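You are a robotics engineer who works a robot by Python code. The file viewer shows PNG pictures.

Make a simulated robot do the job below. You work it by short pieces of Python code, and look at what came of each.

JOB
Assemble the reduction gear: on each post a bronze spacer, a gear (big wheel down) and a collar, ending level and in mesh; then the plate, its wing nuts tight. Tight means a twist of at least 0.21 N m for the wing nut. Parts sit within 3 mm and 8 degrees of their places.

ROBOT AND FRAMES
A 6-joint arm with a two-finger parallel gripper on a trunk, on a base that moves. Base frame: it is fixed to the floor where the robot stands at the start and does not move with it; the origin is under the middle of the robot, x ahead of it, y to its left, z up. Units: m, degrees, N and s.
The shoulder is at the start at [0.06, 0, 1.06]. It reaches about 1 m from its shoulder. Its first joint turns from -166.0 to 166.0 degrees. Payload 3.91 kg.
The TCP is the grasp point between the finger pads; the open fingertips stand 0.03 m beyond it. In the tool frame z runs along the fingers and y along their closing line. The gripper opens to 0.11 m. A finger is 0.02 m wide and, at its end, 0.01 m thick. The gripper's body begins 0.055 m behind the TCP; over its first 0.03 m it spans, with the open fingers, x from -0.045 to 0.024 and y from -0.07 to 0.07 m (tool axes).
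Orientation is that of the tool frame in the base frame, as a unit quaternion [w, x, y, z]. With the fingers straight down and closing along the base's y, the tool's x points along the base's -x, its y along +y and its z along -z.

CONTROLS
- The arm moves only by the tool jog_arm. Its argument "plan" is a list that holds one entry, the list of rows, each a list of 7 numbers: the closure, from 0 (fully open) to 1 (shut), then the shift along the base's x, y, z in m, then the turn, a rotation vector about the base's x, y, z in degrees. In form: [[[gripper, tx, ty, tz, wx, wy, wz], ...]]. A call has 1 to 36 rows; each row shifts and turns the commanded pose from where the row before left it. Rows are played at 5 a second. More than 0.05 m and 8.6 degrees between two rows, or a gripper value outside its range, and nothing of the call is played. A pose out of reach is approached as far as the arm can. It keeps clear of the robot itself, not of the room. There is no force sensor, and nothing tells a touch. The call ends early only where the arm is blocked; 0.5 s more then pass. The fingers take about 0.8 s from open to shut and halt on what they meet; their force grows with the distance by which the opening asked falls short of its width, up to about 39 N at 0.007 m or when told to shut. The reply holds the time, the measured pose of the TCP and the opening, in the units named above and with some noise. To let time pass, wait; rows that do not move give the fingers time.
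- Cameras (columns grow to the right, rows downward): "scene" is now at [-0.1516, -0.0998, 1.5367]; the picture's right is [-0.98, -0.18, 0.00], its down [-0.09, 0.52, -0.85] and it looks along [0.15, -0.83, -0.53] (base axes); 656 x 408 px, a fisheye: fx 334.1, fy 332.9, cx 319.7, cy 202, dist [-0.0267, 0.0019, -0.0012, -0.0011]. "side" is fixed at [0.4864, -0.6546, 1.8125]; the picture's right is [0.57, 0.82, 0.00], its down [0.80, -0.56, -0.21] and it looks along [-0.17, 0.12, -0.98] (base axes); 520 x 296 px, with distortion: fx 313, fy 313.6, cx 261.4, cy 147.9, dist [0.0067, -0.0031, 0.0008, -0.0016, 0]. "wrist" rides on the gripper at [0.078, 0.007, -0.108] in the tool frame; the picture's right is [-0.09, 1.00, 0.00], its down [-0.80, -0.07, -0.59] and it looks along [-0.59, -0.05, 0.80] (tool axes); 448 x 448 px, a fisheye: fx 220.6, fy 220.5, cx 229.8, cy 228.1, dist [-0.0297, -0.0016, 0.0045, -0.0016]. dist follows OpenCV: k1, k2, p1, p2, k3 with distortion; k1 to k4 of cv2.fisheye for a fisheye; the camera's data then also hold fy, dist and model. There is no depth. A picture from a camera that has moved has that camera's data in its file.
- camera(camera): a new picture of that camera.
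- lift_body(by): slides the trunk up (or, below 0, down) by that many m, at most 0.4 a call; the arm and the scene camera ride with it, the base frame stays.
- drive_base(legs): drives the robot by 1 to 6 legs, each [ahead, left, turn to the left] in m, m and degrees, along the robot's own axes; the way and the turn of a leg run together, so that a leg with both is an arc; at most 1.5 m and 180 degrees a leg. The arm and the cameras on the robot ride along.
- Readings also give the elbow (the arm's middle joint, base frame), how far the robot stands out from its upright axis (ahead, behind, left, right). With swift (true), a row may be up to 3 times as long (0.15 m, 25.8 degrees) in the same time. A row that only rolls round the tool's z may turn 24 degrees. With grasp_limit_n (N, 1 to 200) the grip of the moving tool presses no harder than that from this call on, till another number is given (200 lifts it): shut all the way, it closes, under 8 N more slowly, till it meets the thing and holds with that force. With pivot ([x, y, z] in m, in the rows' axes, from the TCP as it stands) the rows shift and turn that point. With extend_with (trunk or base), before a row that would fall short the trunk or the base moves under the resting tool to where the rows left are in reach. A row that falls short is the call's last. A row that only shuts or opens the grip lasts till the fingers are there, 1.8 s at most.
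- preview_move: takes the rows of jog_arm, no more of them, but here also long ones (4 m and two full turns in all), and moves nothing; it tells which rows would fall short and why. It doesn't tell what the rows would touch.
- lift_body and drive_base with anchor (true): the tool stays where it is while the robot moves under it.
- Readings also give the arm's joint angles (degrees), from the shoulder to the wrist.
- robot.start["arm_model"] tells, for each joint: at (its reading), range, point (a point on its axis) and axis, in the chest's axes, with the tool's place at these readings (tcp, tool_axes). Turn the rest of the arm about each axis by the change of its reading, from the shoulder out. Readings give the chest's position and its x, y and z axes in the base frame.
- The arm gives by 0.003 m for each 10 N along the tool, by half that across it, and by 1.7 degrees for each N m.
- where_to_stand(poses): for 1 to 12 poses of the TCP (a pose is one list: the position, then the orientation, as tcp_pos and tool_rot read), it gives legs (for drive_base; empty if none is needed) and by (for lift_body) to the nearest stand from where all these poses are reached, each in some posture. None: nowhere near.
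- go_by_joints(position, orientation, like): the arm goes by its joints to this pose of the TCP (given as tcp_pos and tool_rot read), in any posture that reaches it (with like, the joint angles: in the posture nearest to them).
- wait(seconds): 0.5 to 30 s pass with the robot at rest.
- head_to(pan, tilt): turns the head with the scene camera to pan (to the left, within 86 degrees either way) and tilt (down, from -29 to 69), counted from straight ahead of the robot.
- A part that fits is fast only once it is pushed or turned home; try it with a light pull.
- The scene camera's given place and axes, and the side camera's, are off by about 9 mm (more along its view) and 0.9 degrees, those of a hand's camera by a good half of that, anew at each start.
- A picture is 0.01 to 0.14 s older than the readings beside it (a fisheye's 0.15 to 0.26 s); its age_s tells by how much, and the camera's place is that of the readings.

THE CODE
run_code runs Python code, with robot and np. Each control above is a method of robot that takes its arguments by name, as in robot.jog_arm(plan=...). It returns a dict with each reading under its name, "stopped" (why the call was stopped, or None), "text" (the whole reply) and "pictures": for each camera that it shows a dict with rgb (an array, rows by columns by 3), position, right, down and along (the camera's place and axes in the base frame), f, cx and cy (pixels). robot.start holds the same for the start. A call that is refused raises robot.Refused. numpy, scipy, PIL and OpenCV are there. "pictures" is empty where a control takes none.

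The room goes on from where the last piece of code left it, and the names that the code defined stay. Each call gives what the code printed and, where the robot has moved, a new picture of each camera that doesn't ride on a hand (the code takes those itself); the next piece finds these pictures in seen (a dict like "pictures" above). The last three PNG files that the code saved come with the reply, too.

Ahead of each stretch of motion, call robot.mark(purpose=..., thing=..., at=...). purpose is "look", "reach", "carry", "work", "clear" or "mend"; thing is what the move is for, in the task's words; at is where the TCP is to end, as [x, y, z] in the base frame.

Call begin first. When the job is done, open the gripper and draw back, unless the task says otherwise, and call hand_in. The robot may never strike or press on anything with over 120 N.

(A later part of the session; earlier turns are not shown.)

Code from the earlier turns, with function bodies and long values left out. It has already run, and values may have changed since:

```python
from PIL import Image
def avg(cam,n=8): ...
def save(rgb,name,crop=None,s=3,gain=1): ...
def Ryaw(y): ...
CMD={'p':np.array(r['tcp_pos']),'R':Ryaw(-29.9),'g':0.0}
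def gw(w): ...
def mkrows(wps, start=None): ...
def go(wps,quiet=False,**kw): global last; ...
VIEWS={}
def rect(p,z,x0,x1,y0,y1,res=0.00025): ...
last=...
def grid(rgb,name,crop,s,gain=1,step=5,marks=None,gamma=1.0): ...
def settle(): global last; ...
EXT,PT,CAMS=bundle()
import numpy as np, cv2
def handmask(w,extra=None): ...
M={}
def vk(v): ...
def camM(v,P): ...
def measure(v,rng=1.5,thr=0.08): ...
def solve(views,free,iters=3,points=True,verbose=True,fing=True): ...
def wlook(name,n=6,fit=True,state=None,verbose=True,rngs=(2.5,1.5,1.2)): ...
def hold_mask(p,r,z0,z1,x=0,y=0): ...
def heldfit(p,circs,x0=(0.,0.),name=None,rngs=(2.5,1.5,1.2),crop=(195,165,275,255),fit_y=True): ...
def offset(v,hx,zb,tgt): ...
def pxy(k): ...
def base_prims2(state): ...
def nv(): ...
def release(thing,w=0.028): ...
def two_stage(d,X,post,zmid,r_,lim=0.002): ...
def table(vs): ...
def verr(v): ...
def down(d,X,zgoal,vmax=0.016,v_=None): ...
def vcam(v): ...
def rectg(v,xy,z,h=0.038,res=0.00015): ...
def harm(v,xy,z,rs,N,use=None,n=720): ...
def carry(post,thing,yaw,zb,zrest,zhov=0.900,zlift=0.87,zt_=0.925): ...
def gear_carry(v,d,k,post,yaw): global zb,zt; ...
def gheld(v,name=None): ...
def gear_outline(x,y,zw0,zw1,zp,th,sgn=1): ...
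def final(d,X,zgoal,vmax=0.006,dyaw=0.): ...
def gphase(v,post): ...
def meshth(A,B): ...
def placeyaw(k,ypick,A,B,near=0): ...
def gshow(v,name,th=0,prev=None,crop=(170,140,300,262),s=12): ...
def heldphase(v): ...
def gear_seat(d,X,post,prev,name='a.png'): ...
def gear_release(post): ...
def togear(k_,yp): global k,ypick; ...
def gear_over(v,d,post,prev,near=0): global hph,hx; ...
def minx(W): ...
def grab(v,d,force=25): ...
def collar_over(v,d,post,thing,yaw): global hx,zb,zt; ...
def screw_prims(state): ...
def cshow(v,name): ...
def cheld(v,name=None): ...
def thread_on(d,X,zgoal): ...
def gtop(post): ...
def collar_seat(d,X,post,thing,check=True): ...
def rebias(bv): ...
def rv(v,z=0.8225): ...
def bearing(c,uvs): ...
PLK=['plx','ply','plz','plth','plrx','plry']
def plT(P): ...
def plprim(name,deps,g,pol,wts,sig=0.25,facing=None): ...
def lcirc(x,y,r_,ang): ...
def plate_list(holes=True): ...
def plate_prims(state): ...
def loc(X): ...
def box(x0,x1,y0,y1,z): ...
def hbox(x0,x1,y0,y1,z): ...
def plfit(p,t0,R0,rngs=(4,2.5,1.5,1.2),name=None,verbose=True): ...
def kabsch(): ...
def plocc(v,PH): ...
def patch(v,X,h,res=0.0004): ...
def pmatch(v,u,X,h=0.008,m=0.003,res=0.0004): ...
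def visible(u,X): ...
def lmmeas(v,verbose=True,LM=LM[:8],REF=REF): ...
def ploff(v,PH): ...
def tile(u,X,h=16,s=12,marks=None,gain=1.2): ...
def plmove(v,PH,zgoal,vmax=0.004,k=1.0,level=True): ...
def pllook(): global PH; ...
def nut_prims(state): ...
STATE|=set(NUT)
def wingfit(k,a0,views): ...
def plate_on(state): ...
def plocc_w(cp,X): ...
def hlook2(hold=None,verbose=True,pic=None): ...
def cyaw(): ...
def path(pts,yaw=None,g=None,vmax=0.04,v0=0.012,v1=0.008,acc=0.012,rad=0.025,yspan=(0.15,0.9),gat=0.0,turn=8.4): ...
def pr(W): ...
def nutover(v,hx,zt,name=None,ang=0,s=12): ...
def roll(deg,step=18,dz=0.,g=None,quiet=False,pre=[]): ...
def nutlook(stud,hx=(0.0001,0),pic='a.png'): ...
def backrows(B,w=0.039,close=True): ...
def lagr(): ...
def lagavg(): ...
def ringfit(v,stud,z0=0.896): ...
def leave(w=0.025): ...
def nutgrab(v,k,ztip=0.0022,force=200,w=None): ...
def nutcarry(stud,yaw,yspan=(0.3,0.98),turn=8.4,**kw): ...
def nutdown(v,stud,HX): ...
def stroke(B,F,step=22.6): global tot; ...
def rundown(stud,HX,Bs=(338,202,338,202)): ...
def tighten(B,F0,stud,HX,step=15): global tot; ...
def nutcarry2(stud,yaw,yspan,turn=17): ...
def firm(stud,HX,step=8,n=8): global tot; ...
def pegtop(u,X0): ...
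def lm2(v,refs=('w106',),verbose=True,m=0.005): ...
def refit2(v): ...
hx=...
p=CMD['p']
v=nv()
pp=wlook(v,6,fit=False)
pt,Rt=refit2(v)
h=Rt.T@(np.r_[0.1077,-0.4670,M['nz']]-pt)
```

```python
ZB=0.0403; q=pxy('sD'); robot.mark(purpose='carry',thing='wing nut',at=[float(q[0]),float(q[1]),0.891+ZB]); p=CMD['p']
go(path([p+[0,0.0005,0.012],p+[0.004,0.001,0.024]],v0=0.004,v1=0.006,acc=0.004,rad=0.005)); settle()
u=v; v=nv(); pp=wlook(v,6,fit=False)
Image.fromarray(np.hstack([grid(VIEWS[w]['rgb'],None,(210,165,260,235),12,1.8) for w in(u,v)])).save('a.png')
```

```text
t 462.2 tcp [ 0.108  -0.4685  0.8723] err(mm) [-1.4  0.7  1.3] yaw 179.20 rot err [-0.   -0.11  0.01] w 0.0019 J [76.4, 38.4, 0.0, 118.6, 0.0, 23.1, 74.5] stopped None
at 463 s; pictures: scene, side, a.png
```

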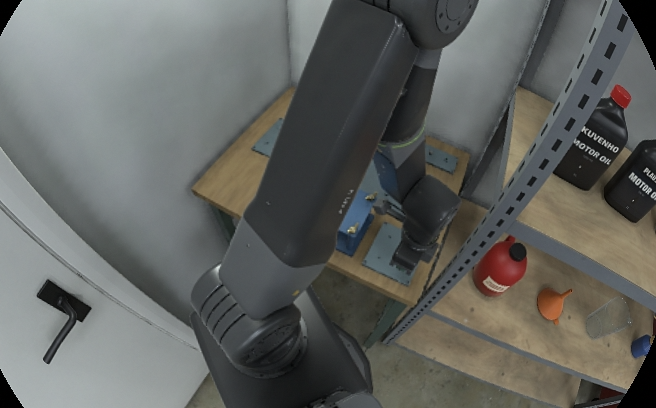

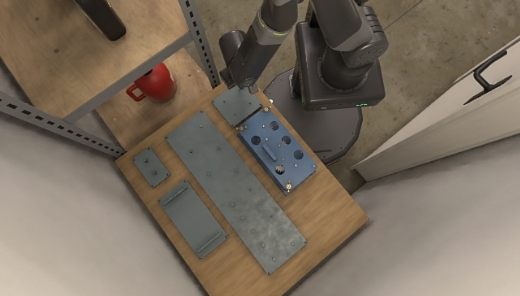

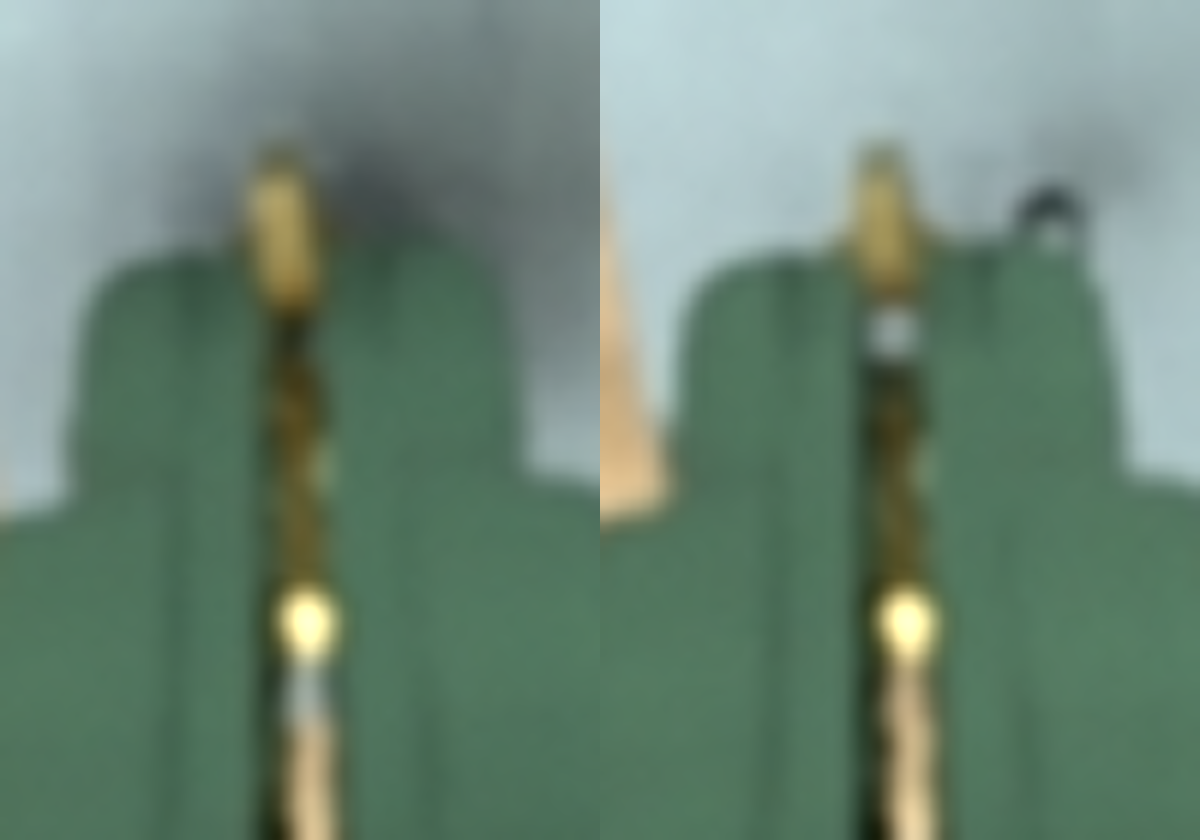

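```python
q=pxy('sD'); p=CMD['p']
W=path([[p[0]+0.01,p[1],0.92],[p[0]+0.05,p[1],0.966],[q[0],q[1]-0.001,0.968],[q[0],q[1]-0.001,0.904+ZB]],yaw=126,v0=0.01,v1=0.003,acc=0.005,yspan=(0.16,1.0),rad=0.03,turn=19); pr(W); print(minx(W))
rows=mkrows(W)[0]; t_=robot.preview_move(plan=[rows])['text']; print(len(rows),t_[:200])
assert min(minx(W))>0.045 and t_.startswith('every row')
go(W,swift=True); settle(); u=v; v=hlook2(hold=(0.016,0.02,0.041),pic='b.png')
HX=(0.00078,0); d,X=offset(v,HX,ZB,pxy('sD'))
Image.fromarray(np.hstack([nutover(w,HX,ZB-0.0082,s=12) for w in(u,v)])).save('a.png')
```

```text
[[   0.111   -0.469    0.877  179.   ]
 [   0.112   -0.469    0.886  179.   ]
 [   0.115   -0.469    0.898  179.   ]
 [   0.119   -0.469    0.912 -180.   ]
 [   0.128   -0.469    0.928 -171.   ]
 [   0.141   -0.469    0.945 -159.   ]
 [   0.161   -0.469    0.96  -147.   ]
 [   0.184   -0.467    0.966 -132.   ]
 [   0.209   -0.466    0.966 -117.   ]
 [   0.233   -0.464    0.966 -100.   ]
 [   0.257   -0.462    0.967  -82.   ]
 [   0.282   -0.461    0.967  -64.   ]
 [   0.306   -0.459    0.967  -45.   ]
 [   0.33    -0.457    0.967  -26.   ]
 [   0.355   -0.456    0.967   -7.   ]
 [   0.379   -0.454    0.967   12.   ]
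 [   0.402   -0.452    0.968   30.   ]
 [   0.422   -0.451    0.968   48.   ]
 [   0.439   -0.45     0.968   64.   ]
 [   0.453   -0.449    0.966   80.   ]
 [   0.461   -0.448    0.959   94.   ]
 [   0.461   -0.448    0.951  107.   ]
 [   0.461   -0.448    0.946  117.   ]
 [   0.461   -0.448    0.944  126.   ]]
[0.059, 0.061, 0.064, 0.069, 0.066, 0.067, 0.075, 0.091, 0.115, 0.146, 0.174, 0.197, 0.214, 0.223, 0.243, 0.264, 0.29, 0.322, 0.354, 0.369, 0.378, 0.37, 0.367, 0.367]
24 every row is in reach
t 468.1 tcp [ 0.4617 -0.4461  0.945 ] err(mm) [0.6 2.2 0.7] yaw 125.84 rot err [ 0.1  -0.05 -0.16] w 0.0019 J [12.6, 26.8, 0.0, 115.5, 0.2, 37.7, -168.5] stopped None
w112 (227, np.float64(0.18)) [ 0.91 -1.21  0.71] [-0.04 -0.08  0.02]
  sd [0.14 0.12 0.18] [0.05 0.06 0.03] true-cmd [1.4  1.22 1.61]
part bottom [ 0.4631 -0.4477  0.9056] to go mm [-1.95  0.36] tilt [ 0.06 -0.13  0.  ]
at 469 s; pictures: scene, side, b.png, a.png
```

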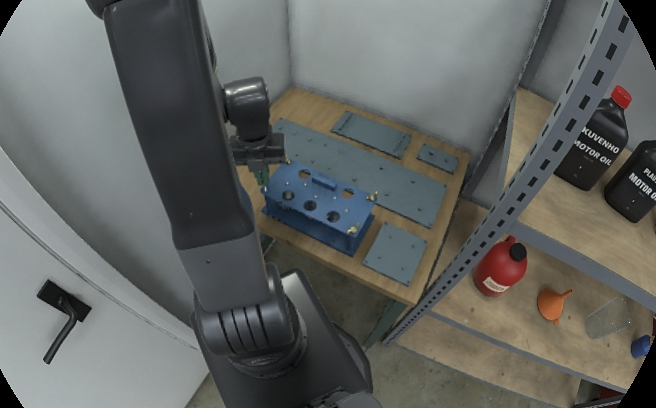

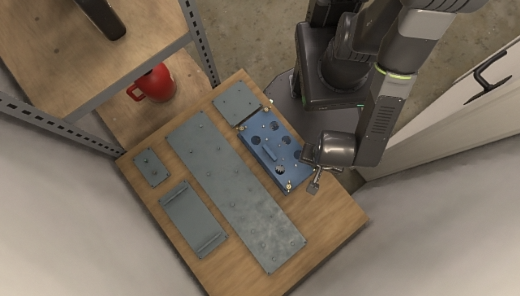

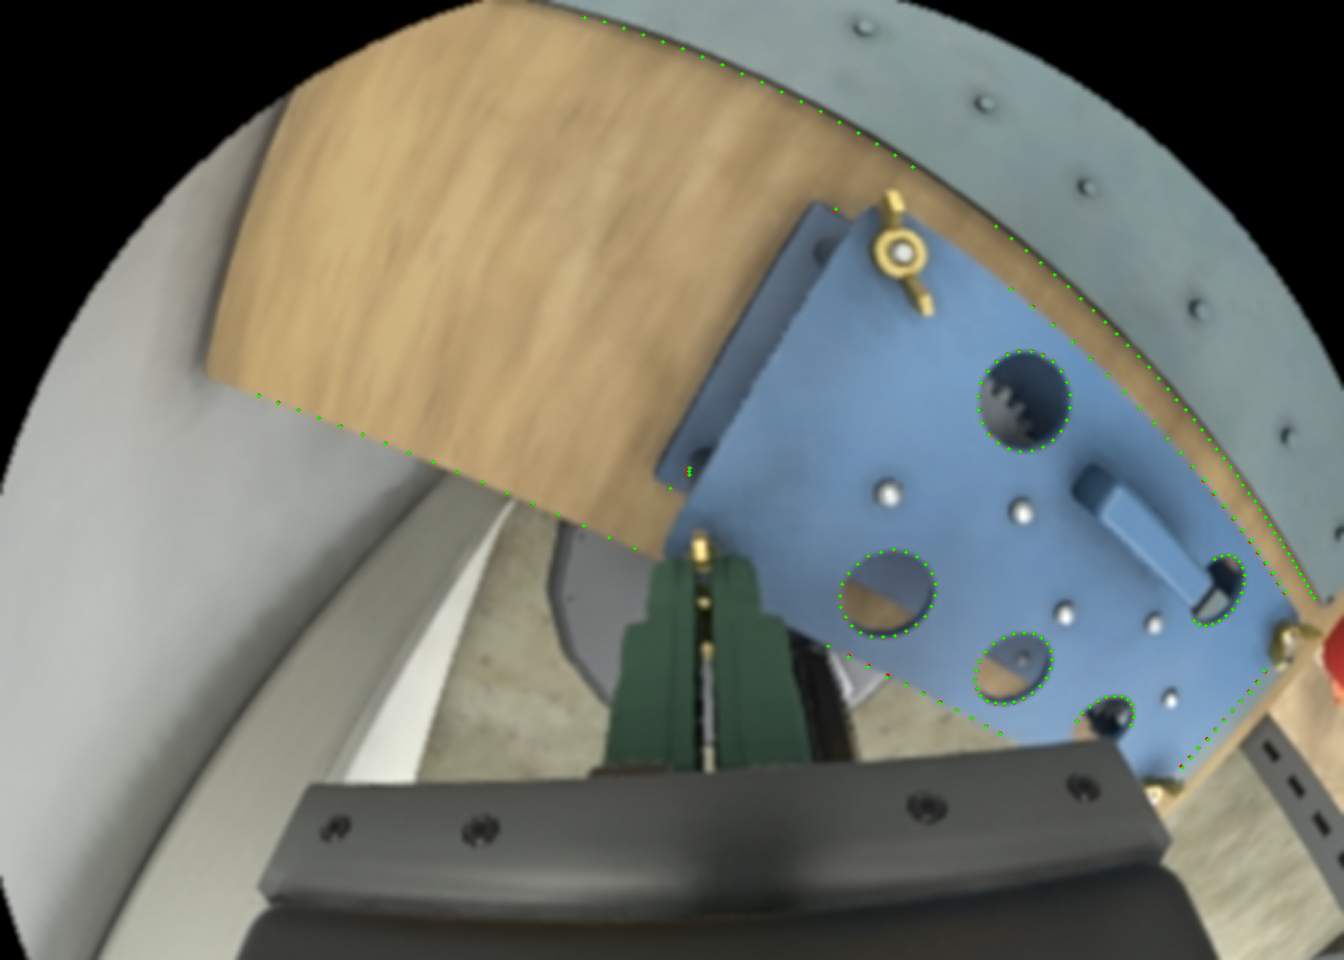

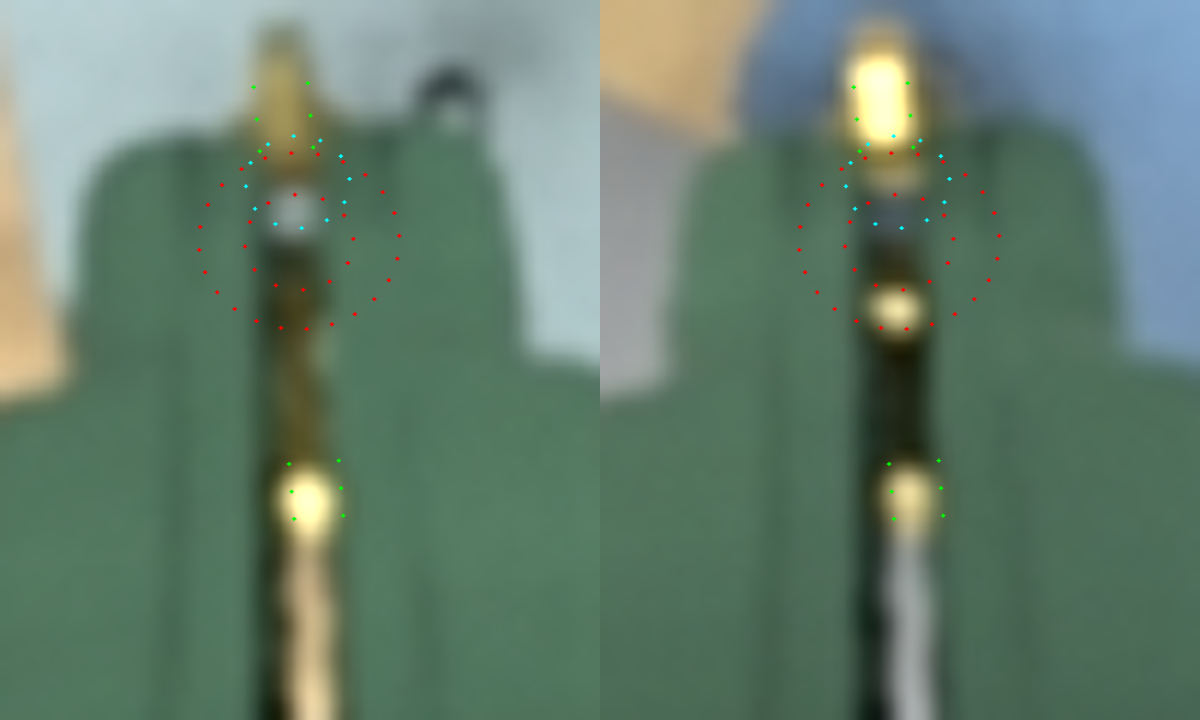

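```python
v=nutdown(v,'sD',HX)
```

```text
part bottom [ 0.4631 -0.4477  0.9056] to go mm [-1.95  0.36] tilt [ 0.06 -0.13  0.  ]
t 469.8 tcp [ 0.4593 -0.4447  0.9346] err(mm) [0.1 3.3 2.1] yaw 125.74 rot err [ 0.15  0.05 -0.26] w 0.0019 J [12.7, 28.3, 0.0, 116.1, 0.1, 35.7, -168.4] stopped None
w113 (207, np.float64(0.17)) [ 1.58 -2.71  0.9 ] [ 0.   -0.01 -0.02]
  sd [0.14 0.11 0.17] [0.05 0.06 0.03] true-cmd [1.61 1.46 1.3 ]
part bottom [ 0.4613 -0.4471  0.8935] to go mm [-0.17 -0.26] tilt [ 0.1  -0.07 -0.  ]
t 471.2 tcp [ 0.4588 -0.4458  0.9311] err(mm) [-0.2  2.4  3.8] yaw 125.74 rot err [ 0.15  0.05 -0.26] w 0.0019 J [12.7, 29.1, 0.0, 116.4, 0.0, 34.7, -168.3] stopped None
w114 (210, np.float64(0.17)) [ 1.37 -0.75 -0.2 ] [-0.08 -0.04 -0.01]
  sd [0.13 0.1  0.16] [0.05 0.06 0.03] true-cmd [1.12 1.6  3.61]
part bottom [ 0.4606 -0.4471  0.8906] to go mm [ 0.49 -0.21] tilt [ 0.08  0.01 -0.  ]
{'tip': (np.float64(0.8982), np.float64(1.25), 24), 'bore': (np.float64(0.8994), np.float64(3.65), 8), 'rim': (np.float64(0.8986), np.float64(6.05), 7)}
at 472 s; pictures: scene, side, a.png
```

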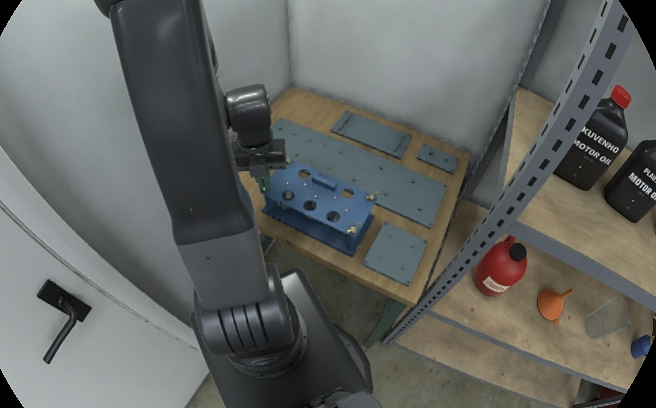

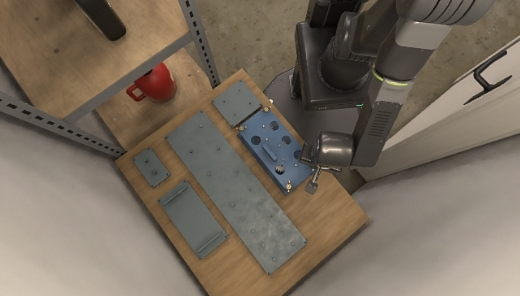

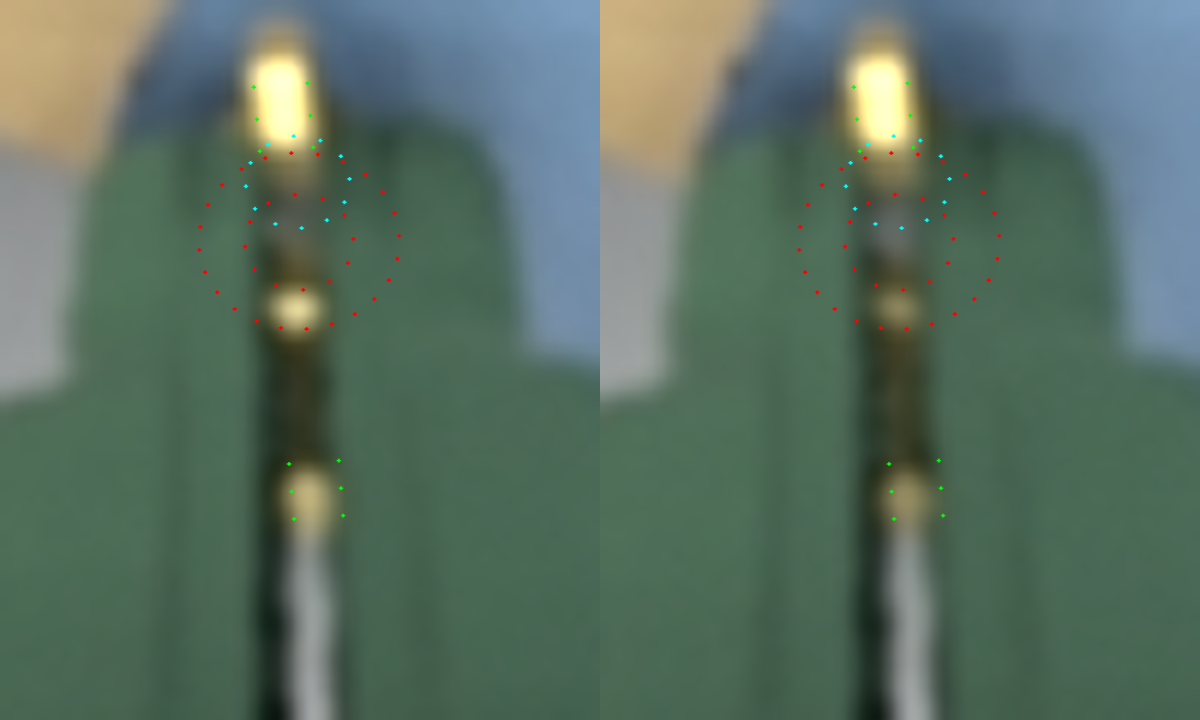

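```python
roll(-338,22.6,pre=[(CMD['p']+[0.0007,-0.0007,0],None,None)]); tot=338; v,d,X=nutlook('sD',HX)
```

```text
t 475.4 tcp [ 0.4595 -0.4458  0.9287] err(mm) [-0.2  3.1  1.4] yaw 148.06 rot err [0.03 0.11 0.06] w 0.0019 J [12.8, 29.2, 0.0, 116.4, -0.2, 34.5, 169.3] stopped None
w115 (163, np.float64(0.14)) [ 0.55 -1.19  1.34] [0.03 0.01 0.04]
  sd [0.2  0.12 0.18] [0.05 0.07 0.04] true-cmd [0.31 1.86 2.74]
part bottom [ 0.4606 -0.4474  0.8897] to go mm [0.48 0.03] tilt [0.06 0.12 0.  ]
yaw cmd -212.0 lag vision 0.10 reading 0.06  nut above plate 2.41 mm  width 0.0019
at 476 s; pictures: scene, side, a.png
```

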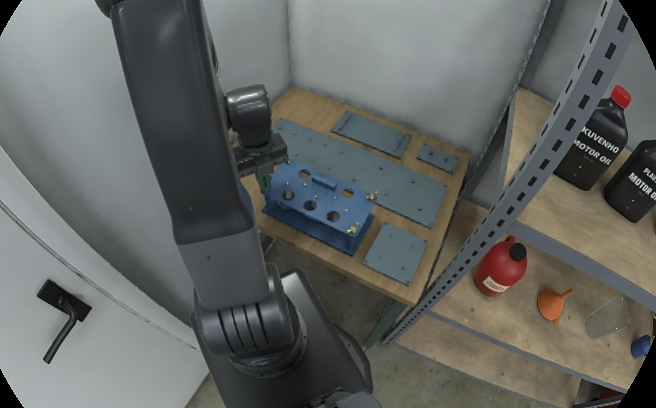

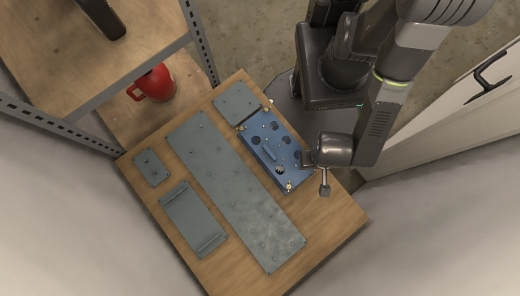

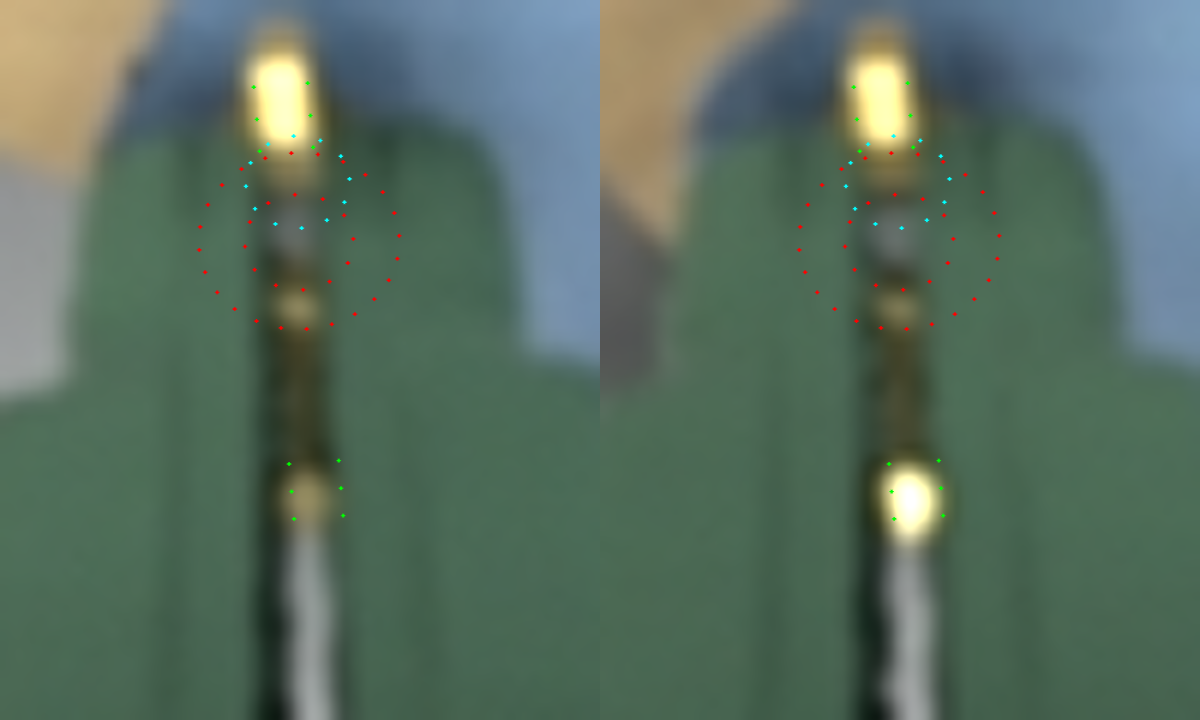

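```python
p=CMD['p']; y1=cyaw()+338
Wb=backrows(338); Wb.insert(1,(np.r_[p[:2],0.9197],None,None))
go(Wb+[(None,Ryaw(y1-338*(i+1)/15),None,0.05,24) for i in range(15)],grasp_limit_n=20); tot+=338; print(tot,lagr())
T=[grid(avg('wrist',2)['rgb'],None,(205,175,265,235),6,1.5)]; ZB=0.0325; HX=(0.0002,0)
if last['stopped'] is None and 0.011<last['width']<0.0127 and lagr()<0.55: v=rundown('sD',HX,Bs=(202,338,202))
else: Image.fromarray(T[0]).save('b.png')
```

```text
t 485.9 tcp [ 0.4603 -0.4462  0.9191] err(mm) [ 0.6  2.7 -0.6] yaw 147.95 rot err [-0.28 -0.16 -0.05] w 0.0122 J [12.7, 30.7, 0.0, 116.7, -0.1, 32.2, 169.4] stopped None
676 -0.04783068368737986
t 492.6 total 878 lag -0.05 w 0.0118 z 0.9207 J7 168.8 None
t 501.7 total 1216 lag 0.06 w 0.012 z 0.9191 J7 168.8 None
t 508.7 total 1418 lag -0.16 w 0.0114 z 0.9192 J7 170.0 None
w116 (119, np.float64(0.12)) [ 2.89 -1.21  0.93] [ 0.   -0.03  0.03]
  sd [0.2  0.14 0.18] [0.07 0.07 0.06] true-cmd [1.75 0.84 0.53]
part bottom [ 0.4615 -0.4481  0.8877] to go mm [-0.42  0.81] tilt [-0.04  0.23  0.  ]
yaw cmd -212.0 lag vision 0.09 reading 0.06  nut above plate 0.40 mm  width 0.0114
{'tip': (np.float64(0.8972), np.float64(1.55), 24), 'bore': (np.float64(0.8958), np.float64(3.82), 24), 'rim': (np.float64(0.8958), np.float64(5.87), 23)}
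at 509 s; pictures: scene, side, b.png, a.png
```

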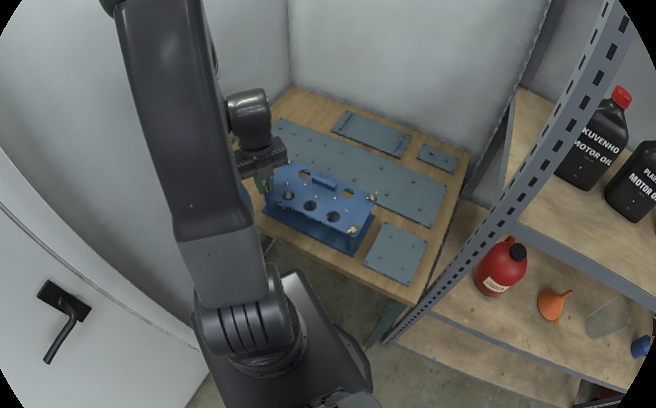

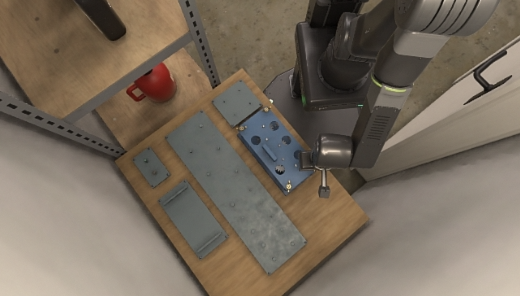

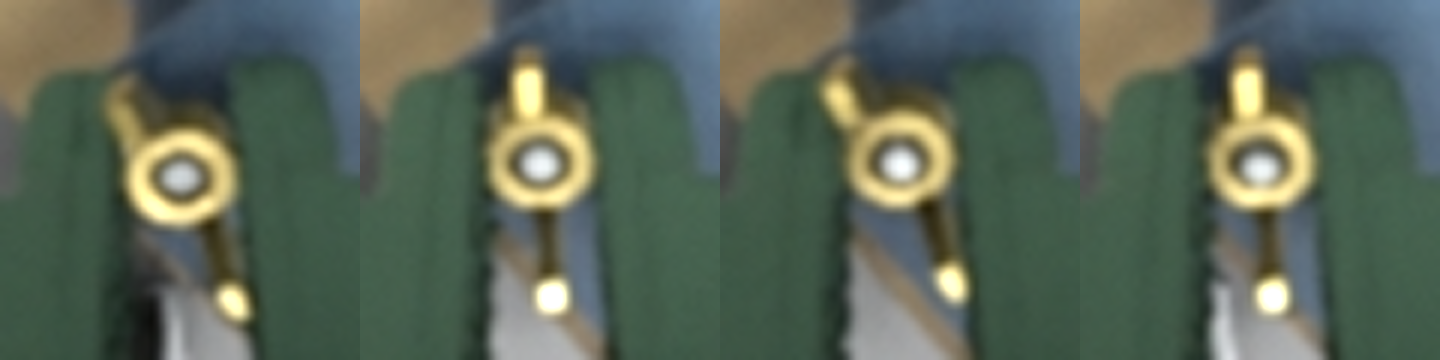

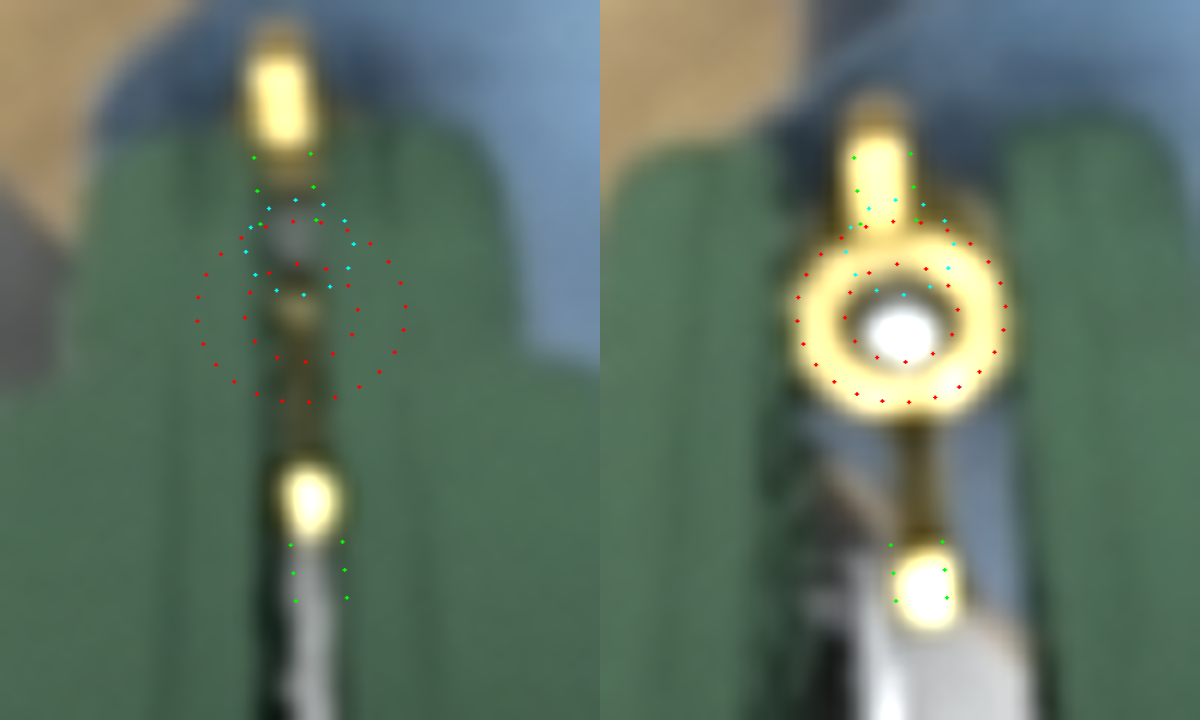

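```python
stroke(338,175)
v=firm('sD',HX,step=11,n=10)
```

```text
t 517.8 total 1593 lag 0.33 w 0.0122 z 0.9189 J7 5.3 None
1604 lag 0.67 0.0122 0.9189 15.9
1615 lag 1.20 0.0123 0.9189 26.5
1626 lag 1.01 0.013 0.9189 38.1
1637 lag 1.22 0.013 0.9189 49.0
1648 lag 1.34 0.0129 0.9189 60.0
1659 lag 1.49 0.0153 0.9191 71.0
w117 (106, np.float64(0.17)) [ 1.64 -0.28  0.81] [-0.06 -0.12  0.11]
  sd [0.35 0.18 0.24] [0.08 0.09 0.04] true-cmd [0.1  2.17 0.21]
part bottom [ 0.46   -0.4465  0.8874] to go mm [ 1.12 -0.81] tilt [-0.06 -0.12  0.  ]
yaw cmd -115.0 lag vision 1.53 reading 1.43  nut above plate 0.08 mm  width 0.0154
at 522 s; pictures: scene, side, a.png
```

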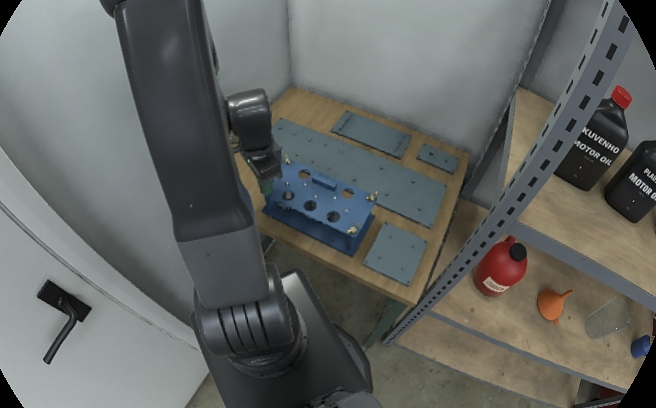

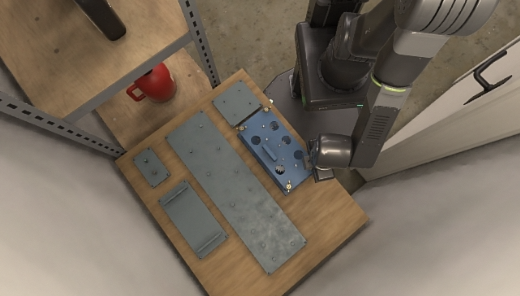

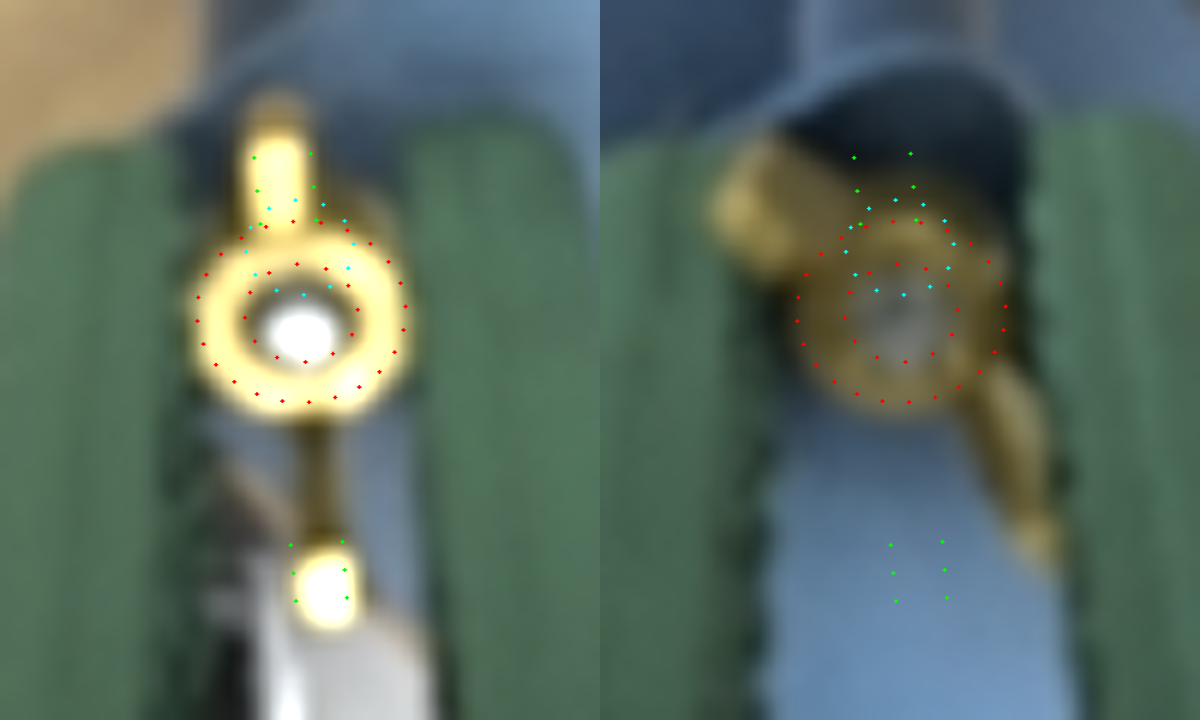

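```python
STATE.add('NsD'); p=CMD['p']; goal=[0.44,-0.415,1.04]
robot.mark(purpose='clear',thing='wing nut',at=goal)
W=path([[p[0],p[1],0.975],goal],g=0.0,gat=0.035,v0=0.008,v1=0.008,acc=0.01,rad=0.025)
W=[(None,None,gw(0.04))]+W
t_=robot.preview_move(plan=[mkrows(W)[0]])['text']; print(t_[:200]); assert t_.startswith('every row')
go(W,grasp_limit_n=200); settle(); v=hlook2()
save(VIEWS[v]['rgb'],'a.png',(100,60,448,290),4,1.2)
c=avg('side',8); save(c['rgb'],'b.png',(120,60,380,296),5,1.2)
c=avg('scene',8); save(c['rgb'],'c.png',(240,100,480,300),6,1.4)
```

```text
every row is in reach
t 525.2 tcp [ 0.4387 -0.414   1.0403] err(mm) [-1.3  1.   0.3] yaw -115.16 rot err [-0.1  -0.06 -0.16] w 0.1098 J [11.0, 9.7, 0.0, 115.3, 0.0, 54.9, 74.3] stopped None
w118 (165, np.float64(0.16)) [ 0.9  -1.04 -0.44] [-0.03 -0.06 -0.12]
  sd [0.3  0.29 0.3 ] [0.08 0.07 0.05] true-cmd [-0.4  -0.34 -0.34]
at 526 s; pictures: scene, side, a.png, b.png, c.png
```

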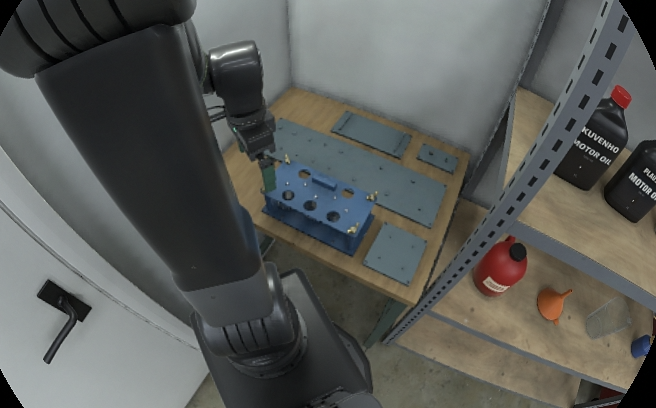

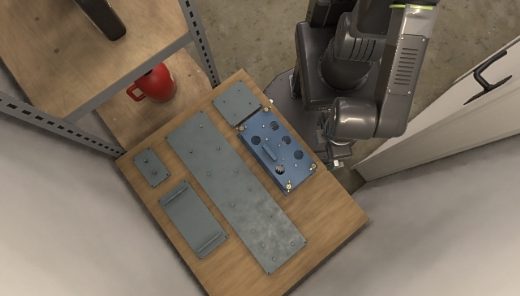

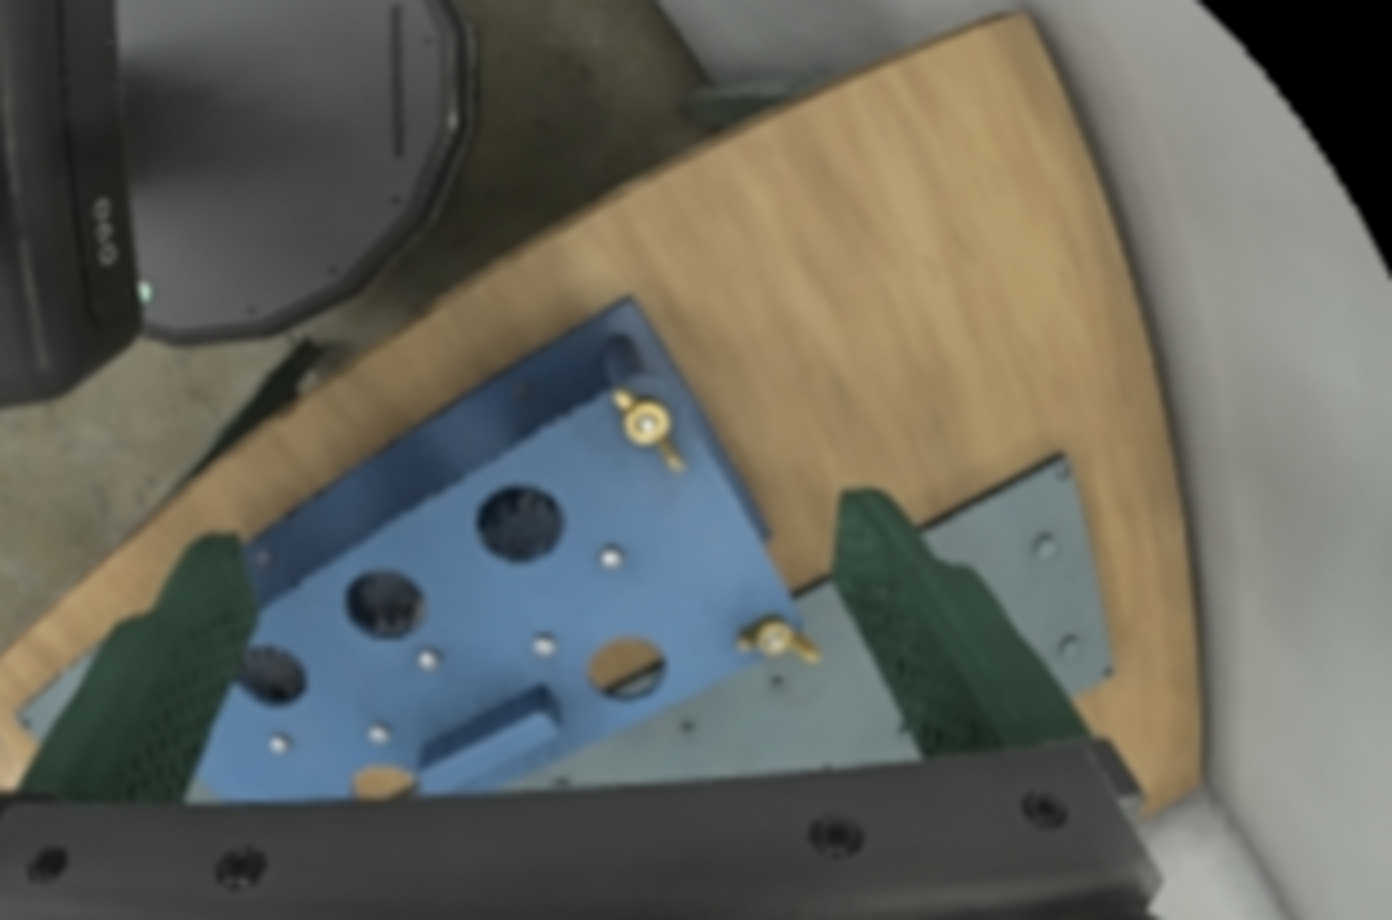

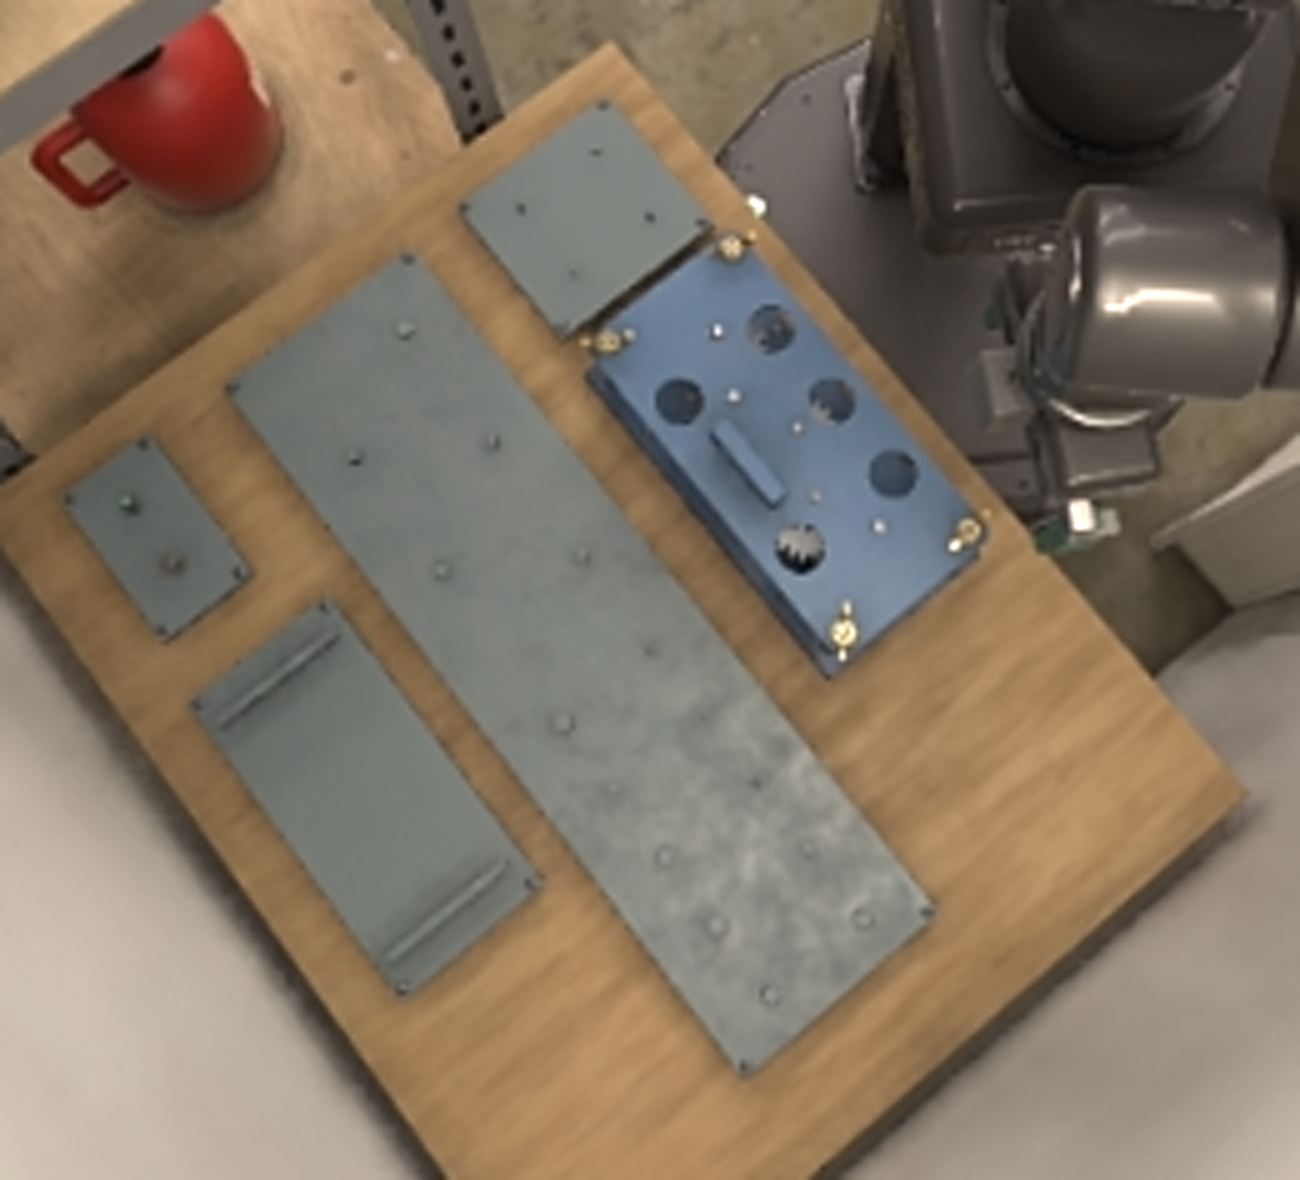

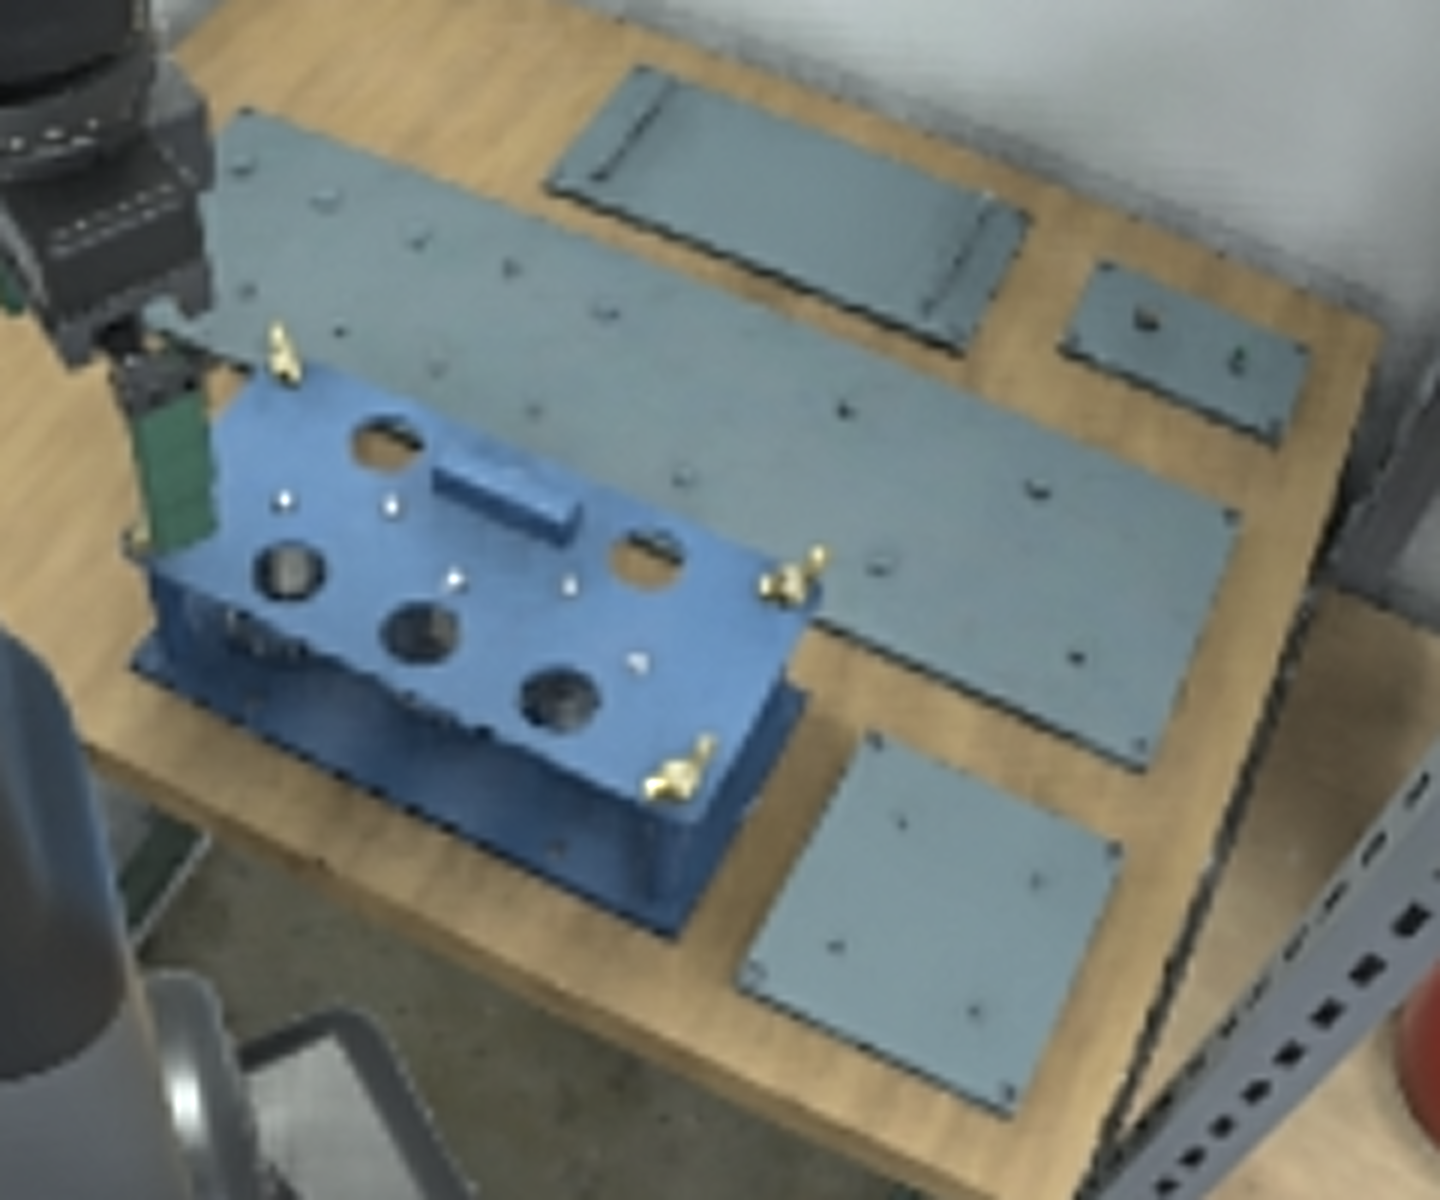

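```python
c=avg('side',10); sd=dict(CAMS['s0']); sd['rgb']=c['rgb']; wc=dict(camM(v,M)); wc['rgb']=VIEWS[v]['rgb']
exp={'sA':-138.8+32,'sB':-147+31,'sC':-80.3+42,'sD':-113.5+33}; T=[];U=[]
for k,a in exp.items():
    x,y=pxy(k)
    for cam,L in((sd,T),(wc,U)):
        im=np.clip(rect(cam,0.902,x-0.025,x+0.025,y-0.025,y+0.025,0.00015)*1.1,0,255).astype(np.uint8)[:333,:333].copy()
        for s in(1,-1): cv2.circle(im,(int(166+s*88*np.cos(np.radians(a))),int(166-s*88*np.sin(np.radians(a)))),4,(255,0,0),-1)
        L.append(im)
Image.fromarray(np.vstack([np.hstack(T),np.hstack(U)])).save('a.png')
VS=['w99','w103','w105','w112','w114','w116','w118']
for u in VS: measure(u,1.2)
SD=solve(VS,PLK+[k for u in VS for k in vk(u)],3,verbose=False); print({k:round(M[k],5) for k in PLK}, np.degrees([M['plth'],M['plrx'],M['plry']]))
```

```text
{'plx': np.float64(0.3517), 'ply': np.float64(-0.50177), 'plz': np.float64(0.88707), 'plth': np.float64(0.05938), 'plrx': np.float64(-0.00089), 'plry': np.float64(-0.00046)} [ 3.4019 -0.0511 -0.0262]
at 526 s; pictures: a.png
```

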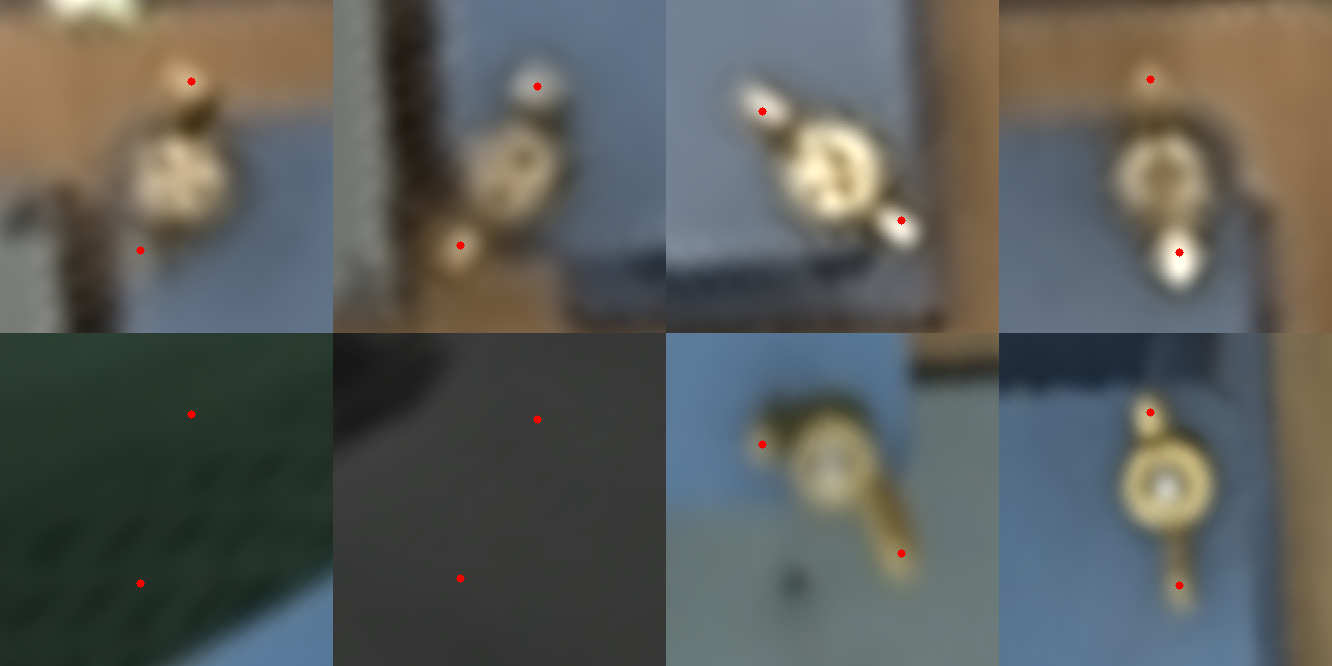

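Request:
hand_in()

```text
Handed in.
```

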